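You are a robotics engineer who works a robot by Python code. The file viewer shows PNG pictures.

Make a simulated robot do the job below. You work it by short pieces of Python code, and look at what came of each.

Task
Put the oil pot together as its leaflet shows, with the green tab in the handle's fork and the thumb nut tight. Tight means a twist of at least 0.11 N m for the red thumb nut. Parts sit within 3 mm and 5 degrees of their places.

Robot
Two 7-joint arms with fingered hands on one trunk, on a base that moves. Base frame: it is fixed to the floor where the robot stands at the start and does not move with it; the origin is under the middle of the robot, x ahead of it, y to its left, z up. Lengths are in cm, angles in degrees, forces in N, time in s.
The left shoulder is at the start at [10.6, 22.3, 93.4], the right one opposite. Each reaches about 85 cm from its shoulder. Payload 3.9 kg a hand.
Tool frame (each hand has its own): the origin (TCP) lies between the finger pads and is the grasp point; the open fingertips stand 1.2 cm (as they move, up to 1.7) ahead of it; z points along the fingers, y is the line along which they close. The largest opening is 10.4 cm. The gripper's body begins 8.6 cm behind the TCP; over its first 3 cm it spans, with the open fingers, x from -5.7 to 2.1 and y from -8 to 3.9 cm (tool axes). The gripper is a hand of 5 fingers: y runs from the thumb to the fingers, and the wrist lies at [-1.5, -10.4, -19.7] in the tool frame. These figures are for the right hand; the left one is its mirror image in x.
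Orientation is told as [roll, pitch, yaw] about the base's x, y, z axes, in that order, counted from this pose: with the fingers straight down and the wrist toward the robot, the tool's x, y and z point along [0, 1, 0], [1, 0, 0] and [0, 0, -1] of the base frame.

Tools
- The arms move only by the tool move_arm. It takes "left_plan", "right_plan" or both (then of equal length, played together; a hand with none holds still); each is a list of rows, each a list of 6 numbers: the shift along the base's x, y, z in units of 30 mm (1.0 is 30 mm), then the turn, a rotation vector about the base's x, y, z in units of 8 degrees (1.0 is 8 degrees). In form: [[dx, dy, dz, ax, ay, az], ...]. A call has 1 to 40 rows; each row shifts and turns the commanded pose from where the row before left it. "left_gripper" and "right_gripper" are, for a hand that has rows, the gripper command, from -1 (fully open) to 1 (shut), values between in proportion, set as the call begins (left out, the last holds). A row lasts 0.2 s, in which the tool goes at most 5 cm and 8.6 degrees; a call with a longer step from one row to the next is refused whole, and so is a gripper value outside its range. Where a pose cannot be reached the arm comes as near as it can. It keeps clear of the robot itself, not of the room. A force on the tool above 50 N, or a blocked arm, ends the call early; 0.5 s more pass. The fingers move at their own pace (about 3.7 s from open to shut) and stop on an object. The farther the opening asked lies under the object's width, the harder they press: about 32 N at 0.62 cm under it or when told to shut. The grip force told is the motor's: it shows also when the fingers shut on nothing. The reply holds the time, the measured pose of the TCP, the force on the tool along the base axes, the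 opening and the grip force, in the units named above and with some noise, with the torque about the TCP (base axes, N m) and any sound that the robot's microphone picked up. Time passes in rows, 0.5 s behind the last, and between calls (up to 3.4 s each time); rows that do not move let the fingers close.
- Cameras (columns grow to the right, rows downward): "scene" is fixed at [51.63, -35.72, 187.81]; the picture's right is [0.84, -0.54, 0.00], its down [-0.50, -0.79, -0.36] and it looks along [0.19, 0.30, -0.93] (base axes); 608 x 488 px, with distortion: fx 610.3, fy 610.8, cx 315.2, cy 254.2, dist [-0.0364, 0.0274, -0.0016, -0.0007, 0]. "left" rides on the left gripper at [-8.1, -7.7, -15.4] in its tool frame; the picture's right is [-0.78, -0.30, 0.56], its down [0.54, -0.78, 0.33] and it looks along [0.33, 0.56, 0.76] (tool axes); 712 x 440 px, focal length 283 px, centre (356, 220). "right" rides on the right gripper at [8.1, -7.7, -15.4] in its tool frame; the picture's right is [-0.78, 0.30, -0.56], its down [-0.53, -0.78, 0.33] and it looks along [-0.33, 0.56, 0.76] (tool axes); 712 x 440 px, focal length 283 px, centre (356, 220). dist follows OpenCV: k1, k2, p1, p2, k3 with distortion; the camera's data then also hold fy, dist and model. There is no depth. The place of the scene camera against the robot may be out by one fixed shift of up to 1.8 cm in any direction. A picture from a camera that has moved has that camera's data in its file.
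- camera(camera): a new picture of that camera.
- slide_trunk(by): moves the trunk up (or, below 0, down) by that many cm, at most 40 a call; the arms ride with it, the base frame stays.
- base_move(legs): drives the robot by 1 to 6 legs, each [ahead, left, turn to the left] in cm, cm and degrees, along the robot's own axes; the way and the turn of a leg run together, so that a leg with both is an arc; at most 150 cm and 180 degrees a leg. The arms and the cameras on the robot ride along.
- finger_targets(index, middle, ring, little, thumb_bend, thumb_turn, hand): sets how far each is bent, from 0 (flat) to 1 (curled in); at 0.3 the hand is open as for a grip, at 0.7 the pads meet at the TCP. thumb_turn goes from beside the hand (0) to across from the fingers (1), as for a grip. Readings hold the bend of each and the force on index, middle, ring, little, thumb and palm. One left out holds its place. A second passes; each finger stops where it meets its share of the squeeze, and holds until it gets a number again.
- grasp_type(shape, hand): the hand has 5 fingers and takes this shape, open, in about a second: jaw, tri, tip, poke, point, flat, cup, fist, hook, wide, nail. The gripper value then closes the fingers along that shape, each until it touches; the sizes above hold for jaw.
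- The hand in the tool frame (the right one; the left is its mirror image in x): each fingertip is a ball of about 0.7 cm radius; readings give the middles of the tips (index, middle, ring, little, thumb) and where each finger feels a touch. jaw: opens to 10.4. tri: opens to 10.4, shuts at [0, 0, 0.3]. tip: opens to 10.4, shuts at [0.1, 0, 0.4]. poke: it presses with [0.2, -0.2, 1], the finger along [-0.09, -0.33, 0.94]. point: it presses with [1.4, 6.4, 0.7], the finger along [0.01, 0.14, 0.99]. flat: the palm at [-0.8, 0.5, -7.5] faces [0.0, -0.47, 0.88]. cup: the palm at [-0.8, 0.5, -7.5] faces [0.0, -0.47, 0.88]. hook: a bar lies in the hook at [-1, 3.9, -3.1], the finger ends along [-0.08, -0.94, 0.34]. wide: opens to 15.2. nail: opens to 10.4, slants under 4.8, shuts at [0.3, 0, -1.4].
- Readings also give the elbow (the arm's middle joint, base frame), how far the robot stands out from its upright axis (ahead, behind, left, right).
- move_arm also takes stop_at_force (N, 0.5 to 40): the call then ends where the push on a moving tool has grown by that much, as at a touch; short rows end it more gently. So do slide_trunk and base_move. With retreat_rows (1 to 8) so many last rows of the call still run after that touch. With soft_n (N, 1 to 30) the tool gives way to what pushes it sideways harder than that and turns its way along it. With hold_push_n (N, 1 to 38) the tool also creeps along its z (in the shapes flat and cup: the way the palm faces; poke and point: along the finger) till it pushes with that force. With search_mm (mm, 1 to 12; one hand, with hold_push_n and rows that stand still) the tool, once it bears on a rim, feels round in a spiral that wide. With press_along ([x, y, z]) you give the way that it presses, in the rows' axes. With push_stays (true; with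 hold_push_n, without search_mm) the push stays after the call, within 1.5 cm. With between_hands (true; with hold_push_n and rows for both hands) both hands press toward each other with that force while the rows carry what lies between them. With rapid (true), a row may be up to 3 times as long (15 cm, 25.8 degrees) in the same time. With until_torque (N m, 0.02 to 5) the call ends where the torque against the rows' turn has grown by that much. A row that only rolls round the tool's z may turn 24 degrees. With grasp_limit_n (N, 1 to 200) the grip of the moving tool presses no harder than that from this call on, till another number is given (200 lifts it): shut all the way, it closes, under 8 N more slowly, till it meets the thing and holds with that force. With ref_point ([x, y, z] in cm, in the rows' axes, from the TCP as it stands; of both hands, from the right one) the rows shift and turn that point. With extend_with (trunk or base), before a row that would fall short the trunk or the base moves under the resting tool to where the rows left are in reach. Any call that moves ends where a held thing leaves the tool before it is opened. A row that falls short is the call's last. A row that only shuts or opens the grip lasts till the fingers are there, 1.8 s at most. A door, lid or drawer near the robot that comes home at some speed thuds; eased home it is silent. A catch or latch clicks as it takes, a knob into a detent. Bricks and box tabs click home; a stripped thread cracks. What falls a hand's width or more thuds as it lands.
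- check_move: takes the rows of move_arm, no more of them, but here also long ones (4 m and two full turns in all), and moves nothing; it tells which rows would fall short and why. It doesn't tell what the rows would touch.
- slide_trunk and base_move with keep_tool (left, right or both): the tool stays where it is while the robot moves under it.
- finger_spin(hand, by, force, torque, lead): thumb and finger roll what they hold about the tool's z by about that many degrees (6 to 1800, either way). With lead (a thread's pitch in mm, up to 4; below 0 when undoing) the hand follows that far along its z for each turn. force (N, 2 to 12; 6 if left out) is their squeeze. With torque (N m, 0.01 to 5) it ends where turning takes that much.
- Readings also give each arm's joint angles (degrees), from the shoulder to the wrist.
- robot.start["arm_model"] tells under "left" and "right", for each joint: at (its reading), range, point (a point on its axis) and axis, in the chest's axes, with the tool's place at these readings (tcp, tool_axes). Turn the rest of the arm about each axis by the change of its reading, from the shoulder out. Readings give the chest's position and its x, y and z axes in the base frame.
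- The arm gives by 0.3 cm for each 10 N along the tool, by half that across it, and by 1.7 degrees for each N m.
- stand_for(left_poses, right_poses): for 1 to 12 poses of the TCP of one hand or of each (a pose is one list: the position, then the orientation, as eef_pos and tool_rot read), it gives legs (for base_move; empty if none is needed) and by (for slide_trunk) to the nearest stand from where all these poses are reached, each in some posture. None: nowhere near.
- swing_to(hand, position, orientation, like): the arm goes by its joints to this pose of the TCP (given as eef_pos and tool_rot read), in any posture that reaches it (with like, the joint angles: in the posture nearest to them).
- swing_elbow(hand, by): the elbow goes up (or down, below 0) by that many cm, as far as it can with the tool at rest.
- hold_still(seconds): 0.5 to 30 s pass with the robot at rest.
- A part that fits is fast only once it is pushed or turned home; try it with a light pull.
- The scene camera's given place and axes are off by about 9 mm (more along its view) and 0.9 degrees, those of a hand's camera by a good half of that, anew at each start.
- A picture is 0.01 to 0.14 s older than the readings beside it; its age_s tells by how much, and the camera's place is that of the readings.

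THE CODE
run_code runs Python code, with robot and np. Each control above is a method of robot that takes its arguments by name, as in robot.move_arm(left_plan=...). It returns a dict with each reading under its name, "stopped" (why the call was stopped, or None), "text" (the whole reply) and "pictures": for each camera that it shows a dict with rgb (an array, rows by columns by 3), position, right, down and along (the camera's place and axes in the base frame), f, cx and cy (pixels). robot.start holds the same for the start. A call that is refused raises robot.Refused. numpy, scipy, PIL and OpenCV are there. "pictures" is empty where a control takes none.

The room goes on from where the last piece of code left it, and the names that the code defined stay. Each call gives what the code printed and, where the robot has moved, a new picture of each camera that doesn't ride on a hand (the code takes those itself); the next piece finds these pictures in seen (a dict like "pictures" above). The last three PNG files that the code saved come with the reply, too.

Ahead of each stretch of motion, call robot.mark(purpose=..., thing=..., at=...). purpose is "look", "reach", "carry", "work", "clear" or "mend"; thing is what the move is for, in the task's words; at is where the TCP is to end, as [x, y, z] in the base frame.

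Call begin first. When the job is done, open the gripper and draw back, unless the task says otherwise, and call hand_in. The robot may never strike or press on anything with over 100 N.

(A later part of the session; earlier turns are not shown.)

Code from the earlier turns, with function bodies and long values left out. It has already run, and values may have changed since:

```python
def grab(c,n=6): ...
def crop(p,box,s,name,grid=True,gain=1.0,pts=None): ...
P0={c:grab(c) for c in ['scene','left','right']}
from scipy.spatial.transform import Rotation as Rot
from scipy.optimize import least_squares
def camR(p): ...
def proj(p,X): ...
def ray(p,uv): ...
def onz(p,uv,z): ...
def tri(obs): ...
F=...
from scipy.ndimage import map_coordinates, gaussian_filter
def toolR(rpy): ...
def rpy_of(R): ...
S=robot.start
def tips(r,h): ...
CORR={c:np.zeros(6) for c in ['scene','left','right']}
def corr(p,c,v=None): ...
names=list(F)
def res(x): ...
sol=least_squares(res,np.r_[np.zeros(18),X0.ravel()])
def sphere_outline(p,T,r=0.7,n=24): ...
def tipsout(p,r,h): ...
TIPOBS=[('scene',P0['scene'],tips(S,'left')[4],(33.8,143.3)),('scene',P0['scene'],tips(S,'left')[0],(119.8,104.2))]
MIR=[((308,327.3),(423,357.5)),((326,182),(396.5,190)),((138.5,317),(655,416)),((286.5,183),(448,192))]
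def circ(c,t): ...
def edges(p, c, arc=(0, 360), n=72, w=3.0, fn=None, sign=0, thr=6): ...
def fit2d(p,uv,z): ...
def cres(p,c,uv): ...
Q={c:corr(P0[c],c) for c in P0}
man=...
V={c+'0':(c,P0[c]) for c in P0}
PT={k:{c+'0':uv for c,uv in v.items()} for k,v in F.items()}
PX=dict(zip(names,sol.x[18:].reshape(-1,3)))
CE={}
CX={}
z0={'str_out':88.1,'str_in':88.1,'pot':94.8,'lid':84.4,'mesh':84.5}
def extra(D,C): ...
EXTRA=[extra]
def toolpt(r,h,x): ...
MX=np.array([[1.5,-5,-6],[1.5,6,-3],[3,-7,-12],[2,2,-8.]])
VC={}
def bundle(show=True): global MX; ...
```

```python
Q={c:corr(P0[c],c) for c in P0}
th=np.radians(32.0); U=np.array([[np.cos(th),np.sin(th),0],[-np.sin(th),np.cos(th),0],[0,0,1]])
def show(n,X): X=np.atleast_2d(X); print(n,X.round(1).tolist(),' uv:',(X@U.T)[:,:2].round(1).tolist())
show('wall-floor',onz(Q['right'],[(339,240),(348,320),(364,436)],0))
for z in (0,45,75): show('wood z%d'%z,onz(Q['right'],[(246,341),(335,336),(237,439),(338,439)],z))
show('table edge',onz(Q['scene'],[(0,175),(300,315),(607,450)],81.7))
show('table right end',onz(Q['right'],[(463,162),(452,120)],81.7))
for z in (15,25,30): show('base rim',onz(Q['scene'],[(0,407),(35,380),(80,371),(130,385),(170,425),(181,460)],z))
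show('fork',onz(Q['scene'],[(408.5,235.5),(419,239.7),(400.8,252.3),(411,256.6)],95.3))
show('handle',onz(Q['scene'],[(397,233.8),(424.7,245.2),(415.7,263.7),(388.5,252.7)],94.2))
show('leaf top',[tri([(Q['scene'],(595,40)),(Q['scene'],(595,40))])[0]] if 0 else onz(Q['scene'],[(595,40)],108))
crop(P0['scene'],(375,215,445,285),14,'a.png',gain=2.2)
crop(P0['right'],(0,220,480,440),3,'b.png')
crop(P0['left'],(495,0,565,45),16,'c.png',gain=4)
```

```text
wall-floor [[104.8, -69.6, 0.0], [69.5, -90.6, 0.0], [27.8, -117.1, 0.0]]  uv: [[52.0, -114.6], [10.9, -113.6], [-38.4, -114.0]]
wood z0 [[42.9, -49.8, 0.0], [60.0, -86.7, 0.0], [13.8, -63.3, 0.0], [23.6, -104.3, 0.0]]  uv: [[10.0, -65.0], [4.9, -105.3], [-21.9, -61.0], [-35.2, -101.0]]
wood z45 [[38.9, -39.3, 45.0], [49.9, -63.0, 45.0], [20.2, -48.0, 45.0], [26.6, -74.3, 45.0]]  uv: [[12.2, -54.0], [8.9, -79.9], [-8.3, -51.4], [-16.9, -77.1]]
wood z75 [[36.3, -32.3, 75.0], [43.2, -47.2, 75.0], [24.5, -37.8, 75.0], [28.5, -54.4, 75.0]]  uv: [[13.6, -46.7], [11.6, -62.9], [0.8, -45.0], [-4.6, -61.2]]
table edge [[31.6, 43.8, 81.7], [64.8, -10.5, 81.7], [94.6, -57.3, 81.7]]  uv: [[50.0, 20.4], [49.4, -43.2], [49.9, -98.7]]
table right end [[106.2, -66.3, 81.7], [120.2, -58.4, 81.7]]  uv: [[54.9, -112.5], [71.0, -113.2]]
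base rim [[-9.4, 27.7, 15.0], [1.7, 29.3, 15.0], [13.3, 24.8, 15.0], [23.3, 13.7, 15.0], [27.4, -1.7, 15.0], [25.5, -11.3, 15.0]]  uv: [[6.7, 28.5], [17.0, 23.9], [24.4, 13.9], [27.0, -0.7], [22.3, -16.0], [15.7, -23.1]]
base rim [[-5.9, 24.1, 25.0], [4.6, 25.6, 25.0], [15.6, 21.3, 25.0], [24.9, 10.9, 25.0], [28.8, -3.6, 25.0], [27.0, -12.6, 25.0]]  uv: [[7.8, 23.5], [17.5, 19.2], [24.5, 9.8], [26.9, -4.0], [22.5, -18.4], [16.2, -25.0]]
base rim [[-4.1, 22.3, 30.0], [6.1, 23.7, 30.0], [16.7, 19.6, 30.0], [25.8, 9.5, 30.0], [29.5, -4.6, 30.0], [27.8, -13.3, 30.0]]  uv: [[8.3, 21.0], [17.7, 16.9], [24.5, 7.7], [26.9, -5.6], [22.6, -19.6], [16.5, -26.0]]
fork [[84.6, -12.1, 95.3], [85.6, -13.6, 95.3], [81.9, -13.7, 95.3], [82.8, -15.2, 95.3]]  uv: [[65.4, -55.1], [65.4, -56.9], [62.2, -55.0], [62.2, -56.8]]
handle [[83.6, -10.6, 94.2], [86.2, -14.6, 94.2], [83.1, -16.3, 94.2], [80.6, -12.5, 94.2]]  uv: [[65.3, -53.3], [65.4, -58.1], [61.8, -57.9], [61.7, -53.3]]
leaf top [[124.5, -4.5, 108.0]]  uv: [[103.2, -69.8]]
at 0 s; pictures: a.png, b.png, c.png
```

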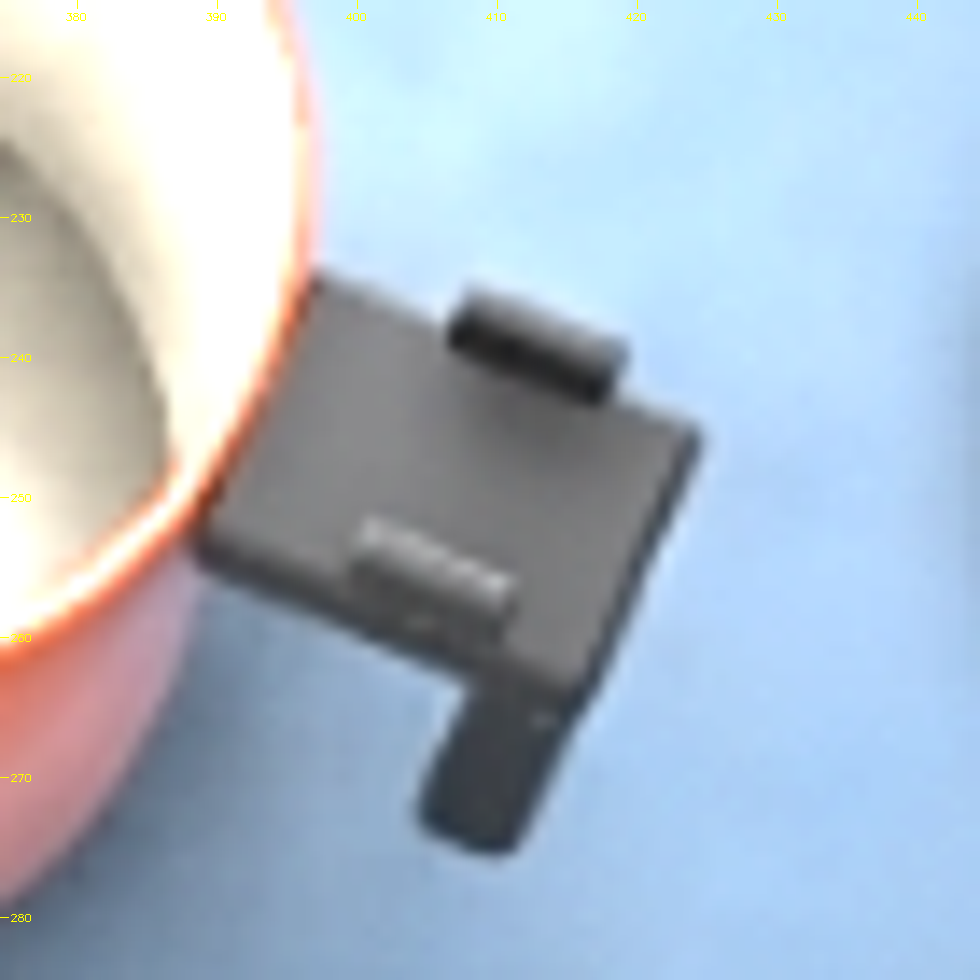

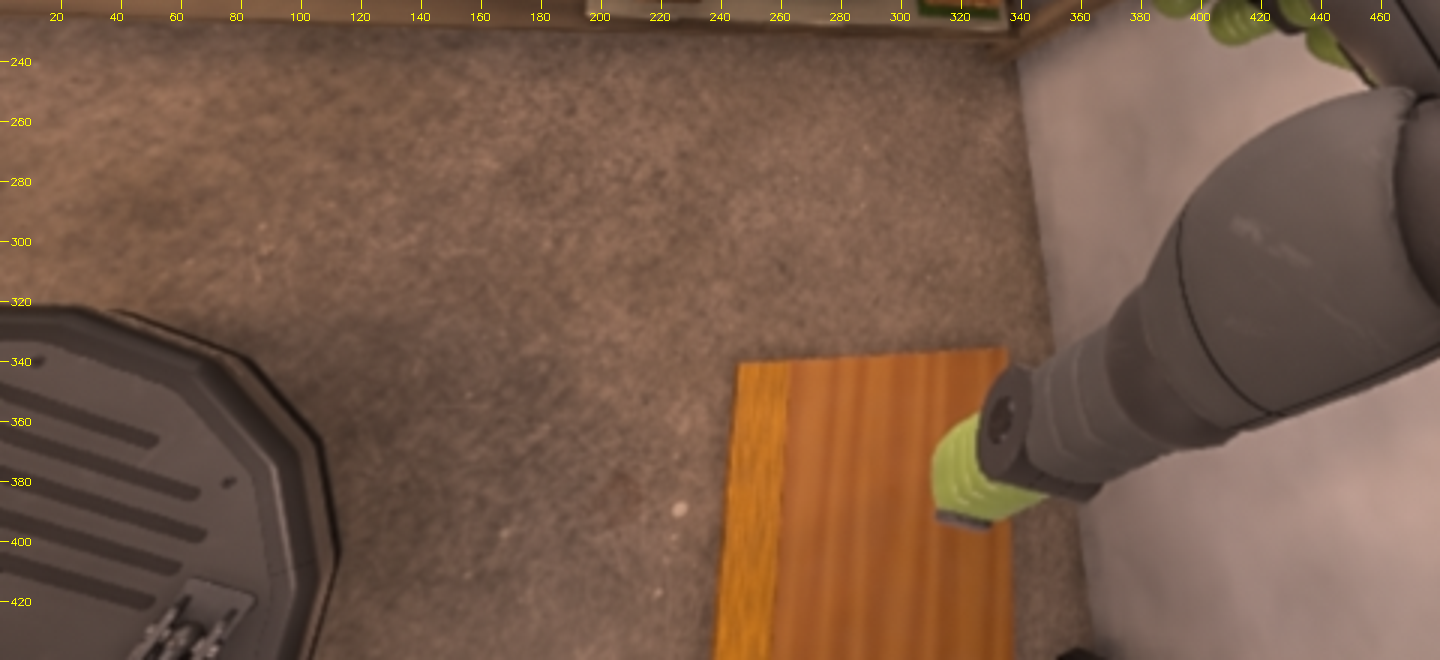

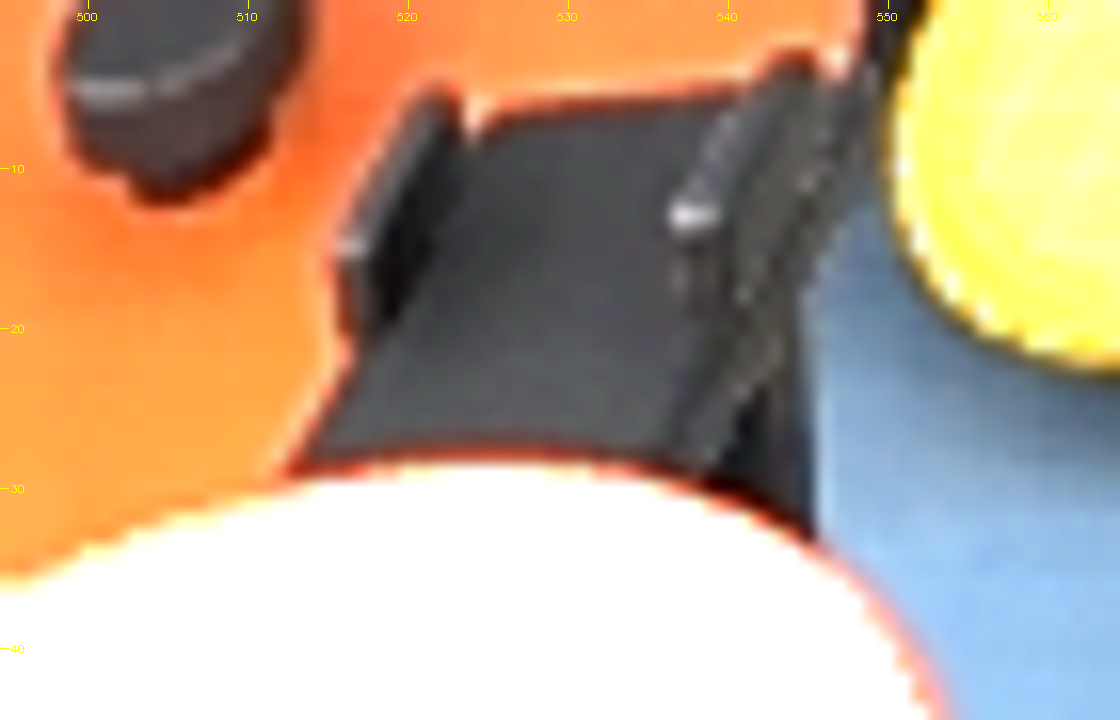

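```python
AM=S['arm_model']
def fk(h,q):
    m=AM[h]; R=np.eye(3); t=np.zeros(3); pts=[]
    for i in range(7):
        a=np.array(m['axis'][i]); p=np.array(m['point'][i]); pts.append(R@p+t)
        Ri=Rot.from_rotvec(a/np.linalg.norm(a)*np.radians(q[i]-m['at'][i])).as_matrix()
        t=R@(p-Ri@p)+t; R=R@Ri
    return R@np.array(m['tcp'])+t, R@np.array(m['tool_axes']).T, np.array(pts)
def ik(h,pos,rpy,cp,cR,q0=None):
    m=AM[h]; rg=np.array(m['range']); mid=rg.mean(1); hw=(rg[:,1]-rg[:,0])/2
    Rt=cR.T@toolR(rpy); pt=cR.T@(np.array(pos)-cp)
    def f(q):
        p,R,_=fk(h,q); return np.r_[(p-pt),np.degrees(Rot.from_matrix(R@Rt.T).as_rotvec())*.5,.3*((q-mid)/hw)**3]
    q0=np.clip(m['at'] if q0 is None else q0,rg[:,0]+1,rg[:,1]-1)
    s=least_squares(f,q0,bounds=(rg[:,0],rg[:,1]),max_nfev=150)
    return s.x,np.linalg.norm(s.fun[:6]),cp+cR@fk(h,s.x)[2][3]
LP=[[63.3,9.1,87.5,0,0,17],[74.8,0.3,101,0,0,-57.5],[74.8,0.3,94.5,0,0,-57.5],[74.8,0.3,95,0,-35,-57.5]]
RP=[[89,-27,85,0,0,30],[78.5,-5.6,92,0,0,40],[80.3,-20.5,83.8,0,0,40],[100,-18.4,86,0,0,30],[78.5,-5.6,101,0,0,40]]
print(robot.stand_for(left_poses=LP,right_poses=RP))
cR0=np.array(S['chest axes']).T; cp0=np.array(S['chest position'])
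for (bx,by,hd,dz) in [(22,-11,8,0),(22,-11,8,15),(22,-11,8,28)]:
    Rz=Rot.from_euler('z',hd,degrees=True).as_matrix(); cp=Rz@cp0+[bx,by,dz]; cR=Rz@cR0; print('stand',bx,by,hd,dz)
    for h,PP in(('left',LP),('right',RP)):
        q=None
        for p in PP:
            q,e,el=ik(h,p[:3],p[3:],cp,cR,q); print(' ',h,p,q.round(0),round(e,2),el.round(0))
```

```text
{'stopped': None, 'text': 'legs: [[30.0, -7.5, 0.0], [0.0, 0.0, 15.0]]\nby: 0.0', 'legs': [[30.0, -7.5, 0.0], [0.0, 0.0, 15.0]], 'by': 0.0, 'pictures': {}}
stand 22 -11 8 0
  left [63.3, 9.1, 87.5, 0, 0, 17] [140.  46. -89. 135.  85. -96.  97.] 0.01 [ 47.  37. 106.]
  left [74.8, 0.3, 101, 0, 0, -57.5] [129.  28. -67.  84. 107. -86.  -1.] 0.0 [ 55.  30. 104.]
  left [74.8, 0.3, 94.5, 0, 0, -57.5] [122.  32. -69.  93. 103. -80.   1.] 0.0 [ 55.  32. 100.]
  left [74.8, 0.3, 95, 0, -35, -57.5] [ 91.  42. -42. 113.  91. -56.  -1.] 0.0 [51. 37. 87.]
  right [89, -27, 85, 0, 0, 30] [ 118.   54.  -81.   92.  -96.   70. -162.] 0.0 [ 60. -54.  97.]
  right [78.5, -5.6, 92, 0, 0, 40] [ 129.   29.  -82.   98.  -94.   76. -139.] 0.0 [ 65. -42. 103.]
  right [80.3, -20.5, 83.8, 0, 0, 40] [ 117.   55.  -80.  111.  -96.   70. -154.] 0.0 [ 59. -54.  96.]
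  right [100, -18.4, 86, 0, 0, 30] [ 122.   28.  -89.   56.  -90.   64. -172.] 0.39 [ 66. -41.  99.]
  right [78.5, -5.6, 101, 0, 0, 40] [ 137.   25.  -77.   86.  -87.   84. -146.] 0.0 [ 64. -40. 107.]
stand 22 -11 8 15
  left [63.3, 9.1, 87.5, 0, 0, 17] [ 119.   45. -102.  143.   54.  -93.  108.] 0.01 [ 51.  37. 112.]
  left [74.8, 0.3, 101, 0, 0, -57.5] [113.  35. -71. 102.  95. -73.   2.] 0.0 [ 55.  34. 110.]
  left [74.8, 0.3, 94.5, 0, 0, -57.5] [105.  37. -72. 105.  88. -68.   2.] 0.0 [ 54.  34. 106.]
  left [74.8, 0.3, 95, 0, -35, -57.5] [ 66.  43. -40. 117.  82. -46. -14.] 0.0 [45. 36. 92.]
  right [89, -27, 85, 0, 0, 30] [ 107.   56.  -93.   96. -106.   50. -157.] 0.0 [ 59. -55. 107.]
  right [78.5, -5.6, 92, 0, 0, 40] [ 117.   32.  -93.  108. -111.   63. -130.] 0.0 [ 66. -43. 112.]
  right [80.3, -20.5, 83.8, 0, 0, 40] [ 106.   56.  -94.  113. -114.   51. -147.] 0.0 [ 59. -55. 107.]
  right [100, -18.4, 86, 0, 0, 30] [ 108.   30.  -91.   60.  -97.   51. -170.] 0.01 [ 67. -42. 107.]
  right [78.5, -5.6, 101, 0, 0, 40] [ 125.   31.  -86.  104. -100.   71. -135.] 0.0 [ 66. -43. 116.]
stand 22 -11 8 28
  left [63.3, 9.1, 87.5, 0, 0, 17] [ 79.  45. -91. 135.  22. -95.  98.] 0.01 [ 47.  37. 109.]
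  left [74.8, 0.3, 101, 0, 0, -57.5] [ 96.  37. -73. 106.  81. -64.   1.] 0.0 [ 53.  34. 115.]
  left [74.8, 0.3, 94.5, 0, 0, -57.5] [ 86.  36. -72. 104.  73. -61.  -2.] 0.0 [ 52.  34. 111.]
  left [74.8, 0.3, 95, 0, -35, -57.5] [ 45.  36. -34. 109.  81. -43. -36.] 0.0 [40. 32. 97.]
  right [89, -27, 85, 0, 0, 30] [  99.   51. -104.   88. -116.   33. -150.] 0.0 [ 60. -53. 117.]
  right [78.5, -5.6, 92, 0, 0, 40] [ 104.   31. -100.  105. -129.   55. -124.] 0.0 [ 66. -43. 118.]
  right [80.3, -20.5, 83.8, 0, 0, 40] [  92.   52. -100.  104. -131.   38. -141.] 0.0 [ 59. -53. 114.]
  right [100, -18.4, 86, 0, 0, 30] [ 100.   25. -103.   51.  -91.   34. -172.] 0.11 [ 67. -39. 116.]
  right [78.5, -5.6, 101, 0, 0, 40] [ 114.   32.  -96.  108. -117.   60. -127.] 0.0 [ 66. -43. 123.]
at 0 s; pictures: scene
```

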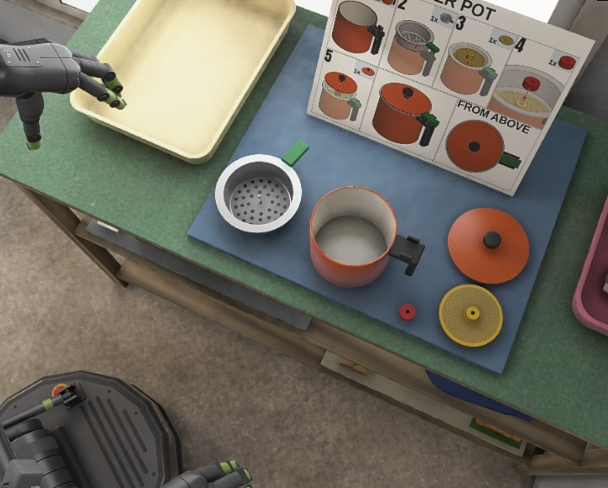

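```python
def brief(r,hs=('left','right')):
    print('t',r.get('time'),'stopped:',r['stopped'])
    for h in hs:
        print(h,'pos',r[h+'_eef_pos'],'rot',r[h+'_tool_rot'],'F',r[h+'_contact_force'],'T',r[h+'_torque'],'gap',r[h+'_finger_gap'],'gf',r[h+'_gripper_force'],'ff',r[h+'_finger forces'])
        print('   q',r[h+'_joint angles'],'elbow',r[h+'_elbow'],'tips',r[h+'_fingertips'])
    for k in r:
        if k not in S: print('  ',k,':',r[k])
    for l in r['text'].split('\n'):
        if l.split(':')[0] not in r: print('  >',l)
robot.mark(purpose='reach',thing='strainer with the green tab',at=[63.3,9.1,87.5])
r=robot.slide_trunk(by=12,keep_tool='left'); brief(r); print(r['chest position'],r['chest axes'],r['stands out'])
p=grab('right'); crop(p,(0,220,480,440),3,'b.png'); print(p['position']); P1r=p
```

```text
t 2.5 stopped: None
left pos [49.67, 18.38, 117.93] rot [0.0, 0.2, 0.1] F [0.3, -0.7, -0.3] T [-0.01, -0.01, -0.02] gap 10.36 gf 0.0 ff [0.0, 0.0, 0.0, 0.0, 0.1, 0.0]
   q [131.4, 41.3, -78.7, 94.3, 88.1, -99.3, 52.7] elbow [26.55, 42.54, 122.03] tips [[-0.64, 5.8, 0.3], [1.06, 5.89, 0.39], [2.8, 6.04, 0.01], [4.29, 5.75, -1.87], [-0.04, -5.94, 0.2]]
right pos [39.09, -28.59, 122.79] rot [-0.3, -0.1, -0.1] F [0.2, -0.7, -0.5] T [0.02, 0.0, -0.02] gap 10.37 gf 0.1 ff [0.1, 0.1, 0.0, 0.0, 0.1, 0.0]
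   q [135.2, 56.1, -64.6, 101.6, -84.5, 115.1, -133.4] elbow [20.06, -48.44, 120.09] tips [[0.59, 5.85, 0.31], [-1.06, 5.91, 0.41], [-2.76, 6.0, 0.01], [-4.27, 5.7, -1.89], [-0.01, -5.82, 0.16]]
[1.08, 0.04, 107.88] [[0.9905, 0.0001, -0.1376], [0.0, 1.0, 0.0005], [0.1376, -0.0005, 0.9905]] [57.3, 41.6, 49.7, 56.2]
[ 31.4  -20.34 138.21]
at 3 s; pictures: scene, b.png
```

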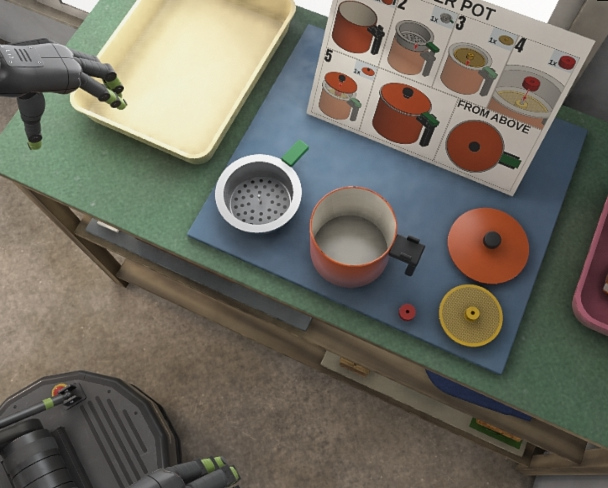

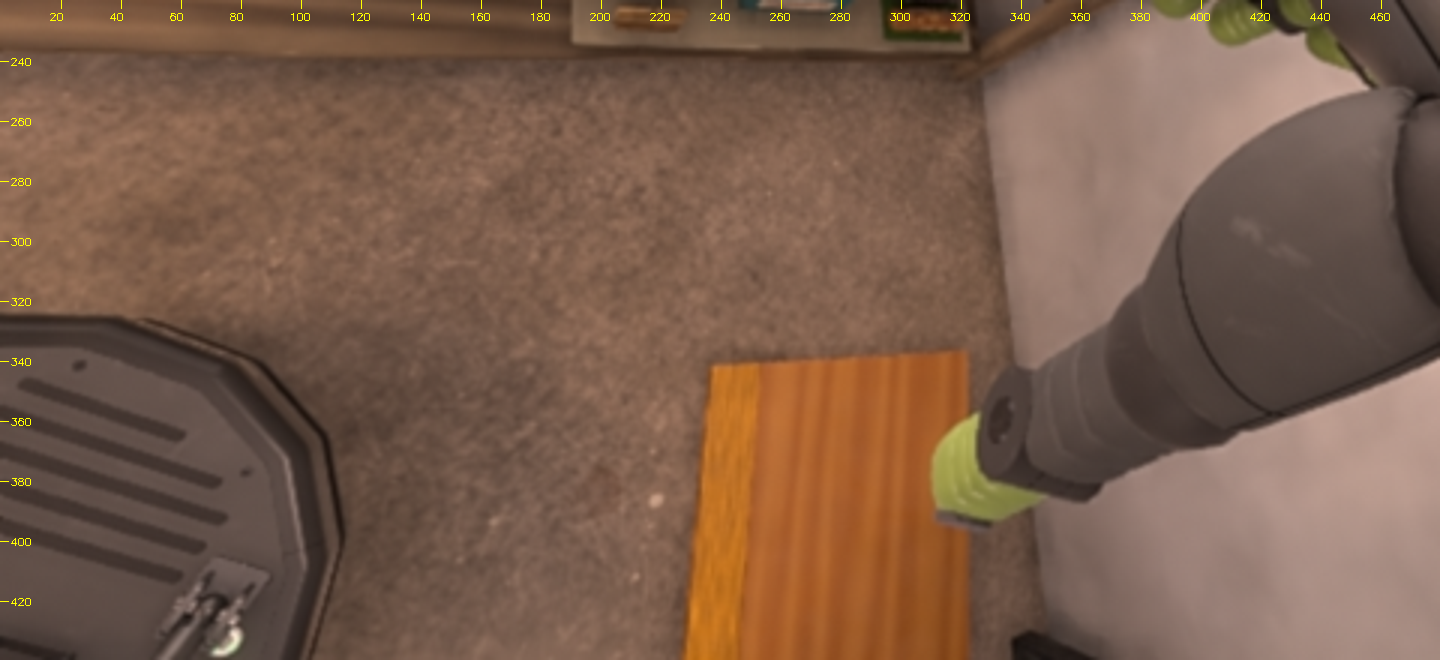

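```python
q1=corr(P1r,'right')
for a,b in [((246,340.5),(236.7,341.5)),((263,339.8),(252,341)),((335,335.5),(321.5,336.7)),((226,389.2),(218.2,386.2))]:
    X,e=tri([(Q['right'],a),(q1,b)]); show('wood',X); print(e)
cR0=np.array(r['chest axes']).T; cp0=np.array(r['chest position'])
RP=[[89,-27,85,0,0,18],[78.5,-5.6,92,0,0,18],[80.3,-20.5,83.8,0,0,18],[100,-18.4,86,0,0,10],[100,-18.4,100,0,0,10],[78.5,-5.6,101,0,0,18]]
for (bx,by,hd,dz) in [(26,-16,18,0),(28,-16,16,0)]:
    Rz=Rot.from_euler('z',hd,degrees=True).as_matrix(); cp=Rz@cp0+[bx,by,dz]; cR=Rz@cR0; show('stand',[bx,by,hd])
    for h,PP in(('left',LP),('right',RP)):
        q=None
        for p in PP:
            q,e,el=ik(h,p[:3],p[3:],cp,cR,q); print(' ',h,p,q.round(0),round(e,2),el.round(0))
```

```text
wood [[42.4, -48.6, 5.3]]  uv: [[10.2, -63.7]]
[array([0. , 0.6]), array([ 0. , -0.6])]
wood [[43.9, -51.7, 15.2]]  uv: [[9.8, -67.2]]
[array([0. , 0.7]), array([-0. , -0.6])]
wood [[59.6, -85.8, 1.7]]  uv: [[5.0, -104.4]]
[array([0. , 0.6]), array([-0. , -0.5])]
wood [[25.3, -55.6, -16.6]]  uv: [[-8.0, -60.5]]
[array([-0.2,  0.3]), array([ 0.2, -0.3])]
stand [[26, -16, 18]]  uv: [[13.6, -27.3]]
  left [63.3, 9.1, 87.5, 0, 0, 17] [103.  45. -96. 132.  54. -84.  90.] 0.0 [ 40.  35. 110.]
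  left [74.8, 0.3, 101, 0, 0, -57.5] [102.  26. -72.  86. 101. -74. -14.] 0.0 [ 49.  28. 110.]
  left [74.8, 0.3, 94.5, 0, 0, -57.5] [ 94.  27. -73.  90.  96. -70. -14.] 0.0 [ 48.  29. 106.]
  left [74.8, 0.3, 95, 0, -35, -57.5] [ 59.  31. -39. 101.  93. -56. -30.] 0.0 [41. 29. 91.]
  right [89, -27, 85, 0, 0, 18] [  95.   61.  -91.  103. -120.   60. -130.] 0.0 [ 63. -57. 106.]
  right [78.5, -5.6, 92, 0, 0, 18] [ 114.   29. -101.  107. -115.   76.  -97.] 0.0 [ 69. -40. 115.]
  right [80.3, -20.5, 83.8, 0, 0, 18] [  94.   57.  -93.  120. -129.   71. -109.] 0.0 [ 64. -55. 106.]
  right [100, -18.4, 86, 0, 0, 10] [ 100.   36.  -98.   68. -113.   58. -130.] 0.0 [ 69. -44. 108.]
  right [100, -18.4, 100, 0, 0, 10] [ 113.   33.  -95.   63. -103.   70. -139.] 0.0 [ 69. -43. 115.]
  right [78.5, -5.6, 101, 0, 0, 18] [ 123.   29.  -97.  102. -103.   80. -104.] 0.0 [ 67. -40. 120.]
stand [[28, -16, 16]]  uv: [[15.3, -28.4]]
  left [63.3, 9.1, 87.5, 0, 0, 17] [104.  49. -97. 138.  54. -86.  93.] 0.01 [ 42.  36. 110.]
  left [74.8, 0.3, 101, 0, 0, -57.5] [102.  31. -72.  94. 101. -73.  -9.] 0.0 [ 50.  30. 110.]
  left [74.8, 0.3, 94.5, 0, 0, -57.5] [ 94.  33. -73.  97.  95. -69. -10.] 0.0 [ 49.  30. 106.]
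  left [74.8, 0.3, 95, 0, -35, -57.5] [ 56.  36. -36. 108.  92. -55. -27.] 0.0 [42. 30. 90.]
  right [89, -27, 85, 0, 0, 18] [  95.   60.  -91.  106. -121.   62. -128.] 0.0 [ 64. -57. 107.]
  right [78.5, -5.6, 92, 0, 0, 18] [ 115.   26. -102.  109. -114.   76.  -95.] 0.0 [ 70. -40. 116.]
  right [80.3, -20.5, 83.8, 0, 0, 18] [  95.   55.  -94.  122. -130.   72. -107.] 0.0 [ 66. -55. 106.]
  right [100, -18.4, 86, 0, 0, 10] [ 101.   35.  -99.   72. -114.   59. -127.] 0.0 [ 70. -45. 109.]
  right [100, -18.4, 100, 0, 0, 10] [ 114.   33.  -96.   68. -104.   70. -136.] 0.0 [ 70. -44. 115.]
  right [78.5, -5.6, 101, 0, 0, 18] [ 124.   26.  -97.  104. -102.   80. -102.] 0.0 [ 68. -41. 121.]
at 3 s; pictures: none, as the robot has not moved
```

```python
hd=17.0; d=Rot.from_euler('z',-hd/2,degrees=True).apply([25.3,-13.2,0])/0.996
robot.mark(purpose='reach',thing='strainer with the green tab',at=[63.3,9.1,87.5])
r=robot.base_move(legs=[[float(d[0]),float(d[1]),hd]]); brief(r); print(r['robot x, y, heading'],r['chest position'])
R1=r
P1={c:grab(c) for c in ['scene','left','right']}
crop(P1['left'],(0,0,712,440),2,'a.png',gain=1.5); crop(P1['right'],(0,0,712,440),2,'b.png')
```

```text
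t 4.9 stopped: None
left pos [67.48, 18.99, 118.08] rot [0.1, 0.3, 17.1] F [-0.8, 0.6, -0.3] T [-0.01, -0.03, 0.01] gap 10.41 gf 0.1 ff [0.0, 0.0, 0.1, 0.0, 0.1, 0.1]
   q [131.4, 41.2, -78.7, 94.2, 88.2, -99.4, 52.7] elbow [37.86, 34.91, 122.19] tips [[-0.64, 5.8, 0.3], [1.06, 5.89, 0.39], [2.8, 6.04, 0.01], [4.29, 5.75, -1.87], [-0.04, -5.94, 0.2]]
right pos [70.94, -29.09, 122.81] rot [-0.1, 0.2, 17.1] F [-1.1, -0.4, -0.4] T [0.03, 0.0, 0.01] gap 10.37 gf 0.2 ff [0.0, 0.1, 0.0, 0.0, 0.1, 0.0]
   q [135.2, 56.1, -64.6, 101.2, -84.3, 115.2, -133.5] elbow [58.81, -53.47, 120.3] tips [[0.59, 5.85, 0.31], [-1.06, 5.91, 0.41], [-2.76, 6.0, 0.01], [-4.27, 5.7, -1.89], [-0.01, -5.82, 0.16]]
[25.17, -13.17, 17.0] [26.33, -13.03, 107.92]
at 5 s; pictures: scene, a.png, b.png
```

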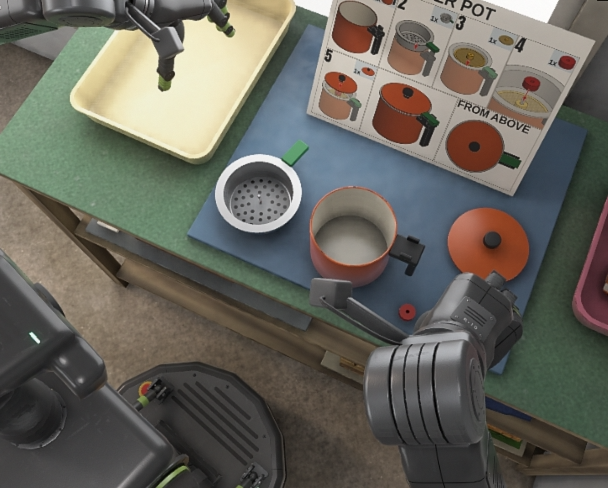

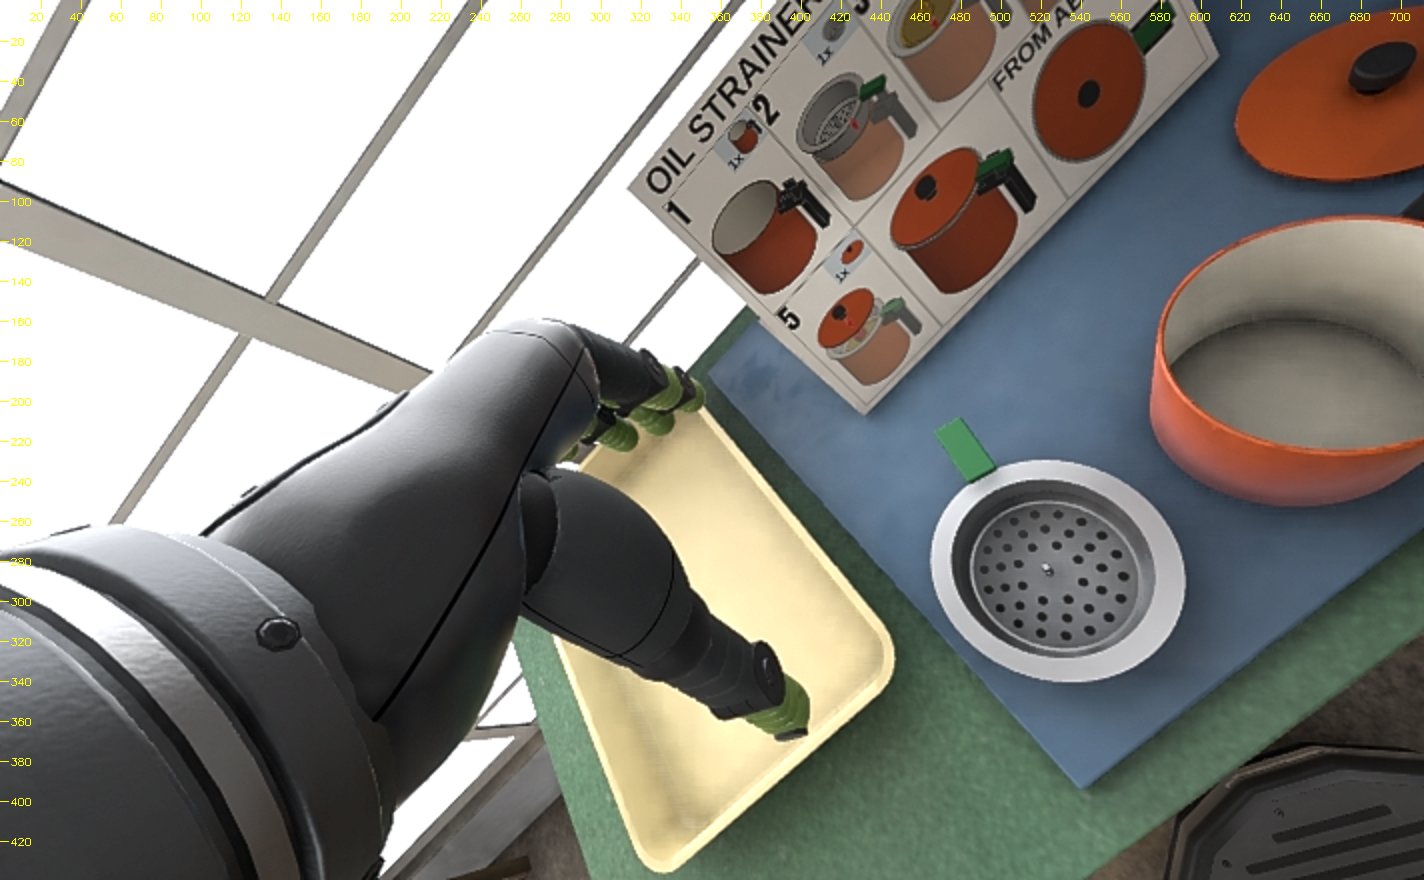

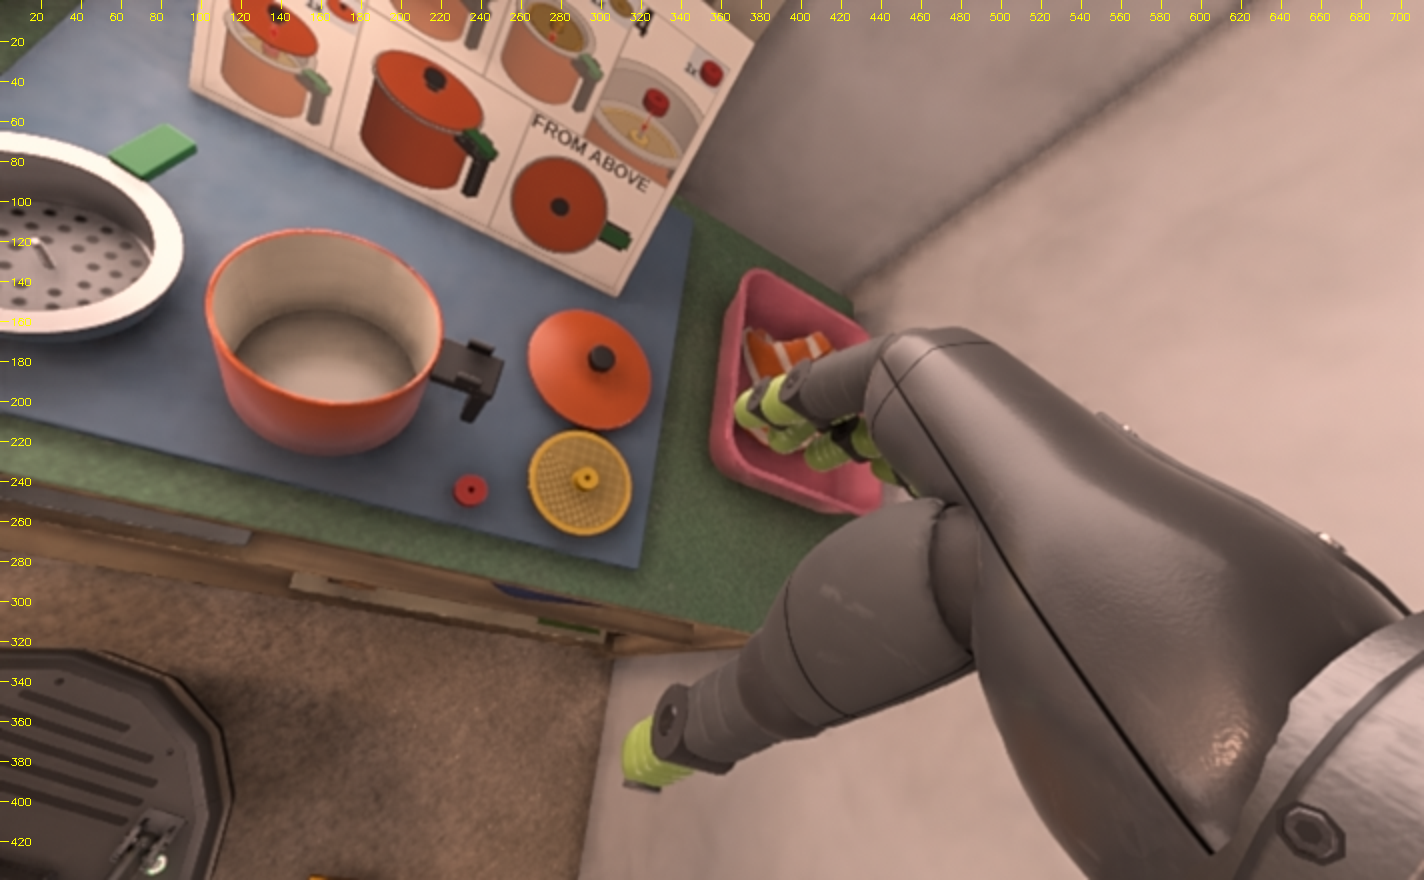

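```python
for i in range(3):
    p=robot.camera(camera='left')['pictures']['left']; print(p['position'],p['along'].tolist(),np.abs(p['rgb'].astype(float)-P1['left']['rgb']).mean())
def overlay(p,c,pts=None,cs=None):
    q=corr(p,c); o=[proj(q,PX[k]) for k in (PX if pts is None else pts)]+[proj(q,circ(CX[k],np.linspace(0,6.283,48,endpoint=False))) for k in (CX if cs is None else cs)]
    return np.vstack(o)
for c in('left','right'): print(c,{k:proj(corr(P1[c],c),PX[k])[0].round(1).tolist() for k in PX})
crop(P1['left'],(420,190,620,400),6,'a.png',gain=1.5,pts=overlay(P1['left'],'left'))
crop(P1['right'],(0,35,230,235),6,'b.png',pts=overlay(P1['right'],'right'))
crop(P1['right'],(200,135,340,295),8,'c.png',gain=1.3,pts=overlay(P1['right'],'right'))
```

```text
[ 62.58   8.77 133.24] [0.4283, 0.4829, -0.7638] 1.1877330183861083
[ 62.58   8.77 133.24] [0.4283, 0.4829, -0.7638] 6.554206035069799
[ 62.58   8.77 133.24] [0.4283, 0.4829, -0.7638] 8.282091632618318
left {'nut': [814.3, 137.7], 'hub': [858.9, 42.8], 'knob': [693.5, 25.0], 'studtop': [523.9, 279.6], 'studbase': [526.1, 282.8], 'tabA': [467.9, 211.9], 'tabB': [479.7, 204.4], 'tabC': [484.6, 236.8], 'tabD': [497.9, 229.6], 'leafBR': [610.6, 23.1], 'matFL': [542.4, 392.0], 'matFR': [1036.7, 10.3], 'leafBL': [432.2, 204.7]}
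right {'nut': [237.5, 242.2], 'hub': [295.3, 236.7], 'knob': [303.0, 176.7], 'studtop': [21.3, 118.2], 'studbase': [28.9, 130.6], 'tabA': [86.0, 59.4], 'tabB': [100.8, 69.0], 'tabC': [57.3, 75.1], 'tabD': [73.3, 85.5], 'leafBR': [310.2, 146.4], 'matFL': [-137.9, 166.2], 'matFR': [319.9, 281.9], 'leafBL': [97.7, 41.6]}
at 5 s; pictures: a.png, b.png, c.png
```

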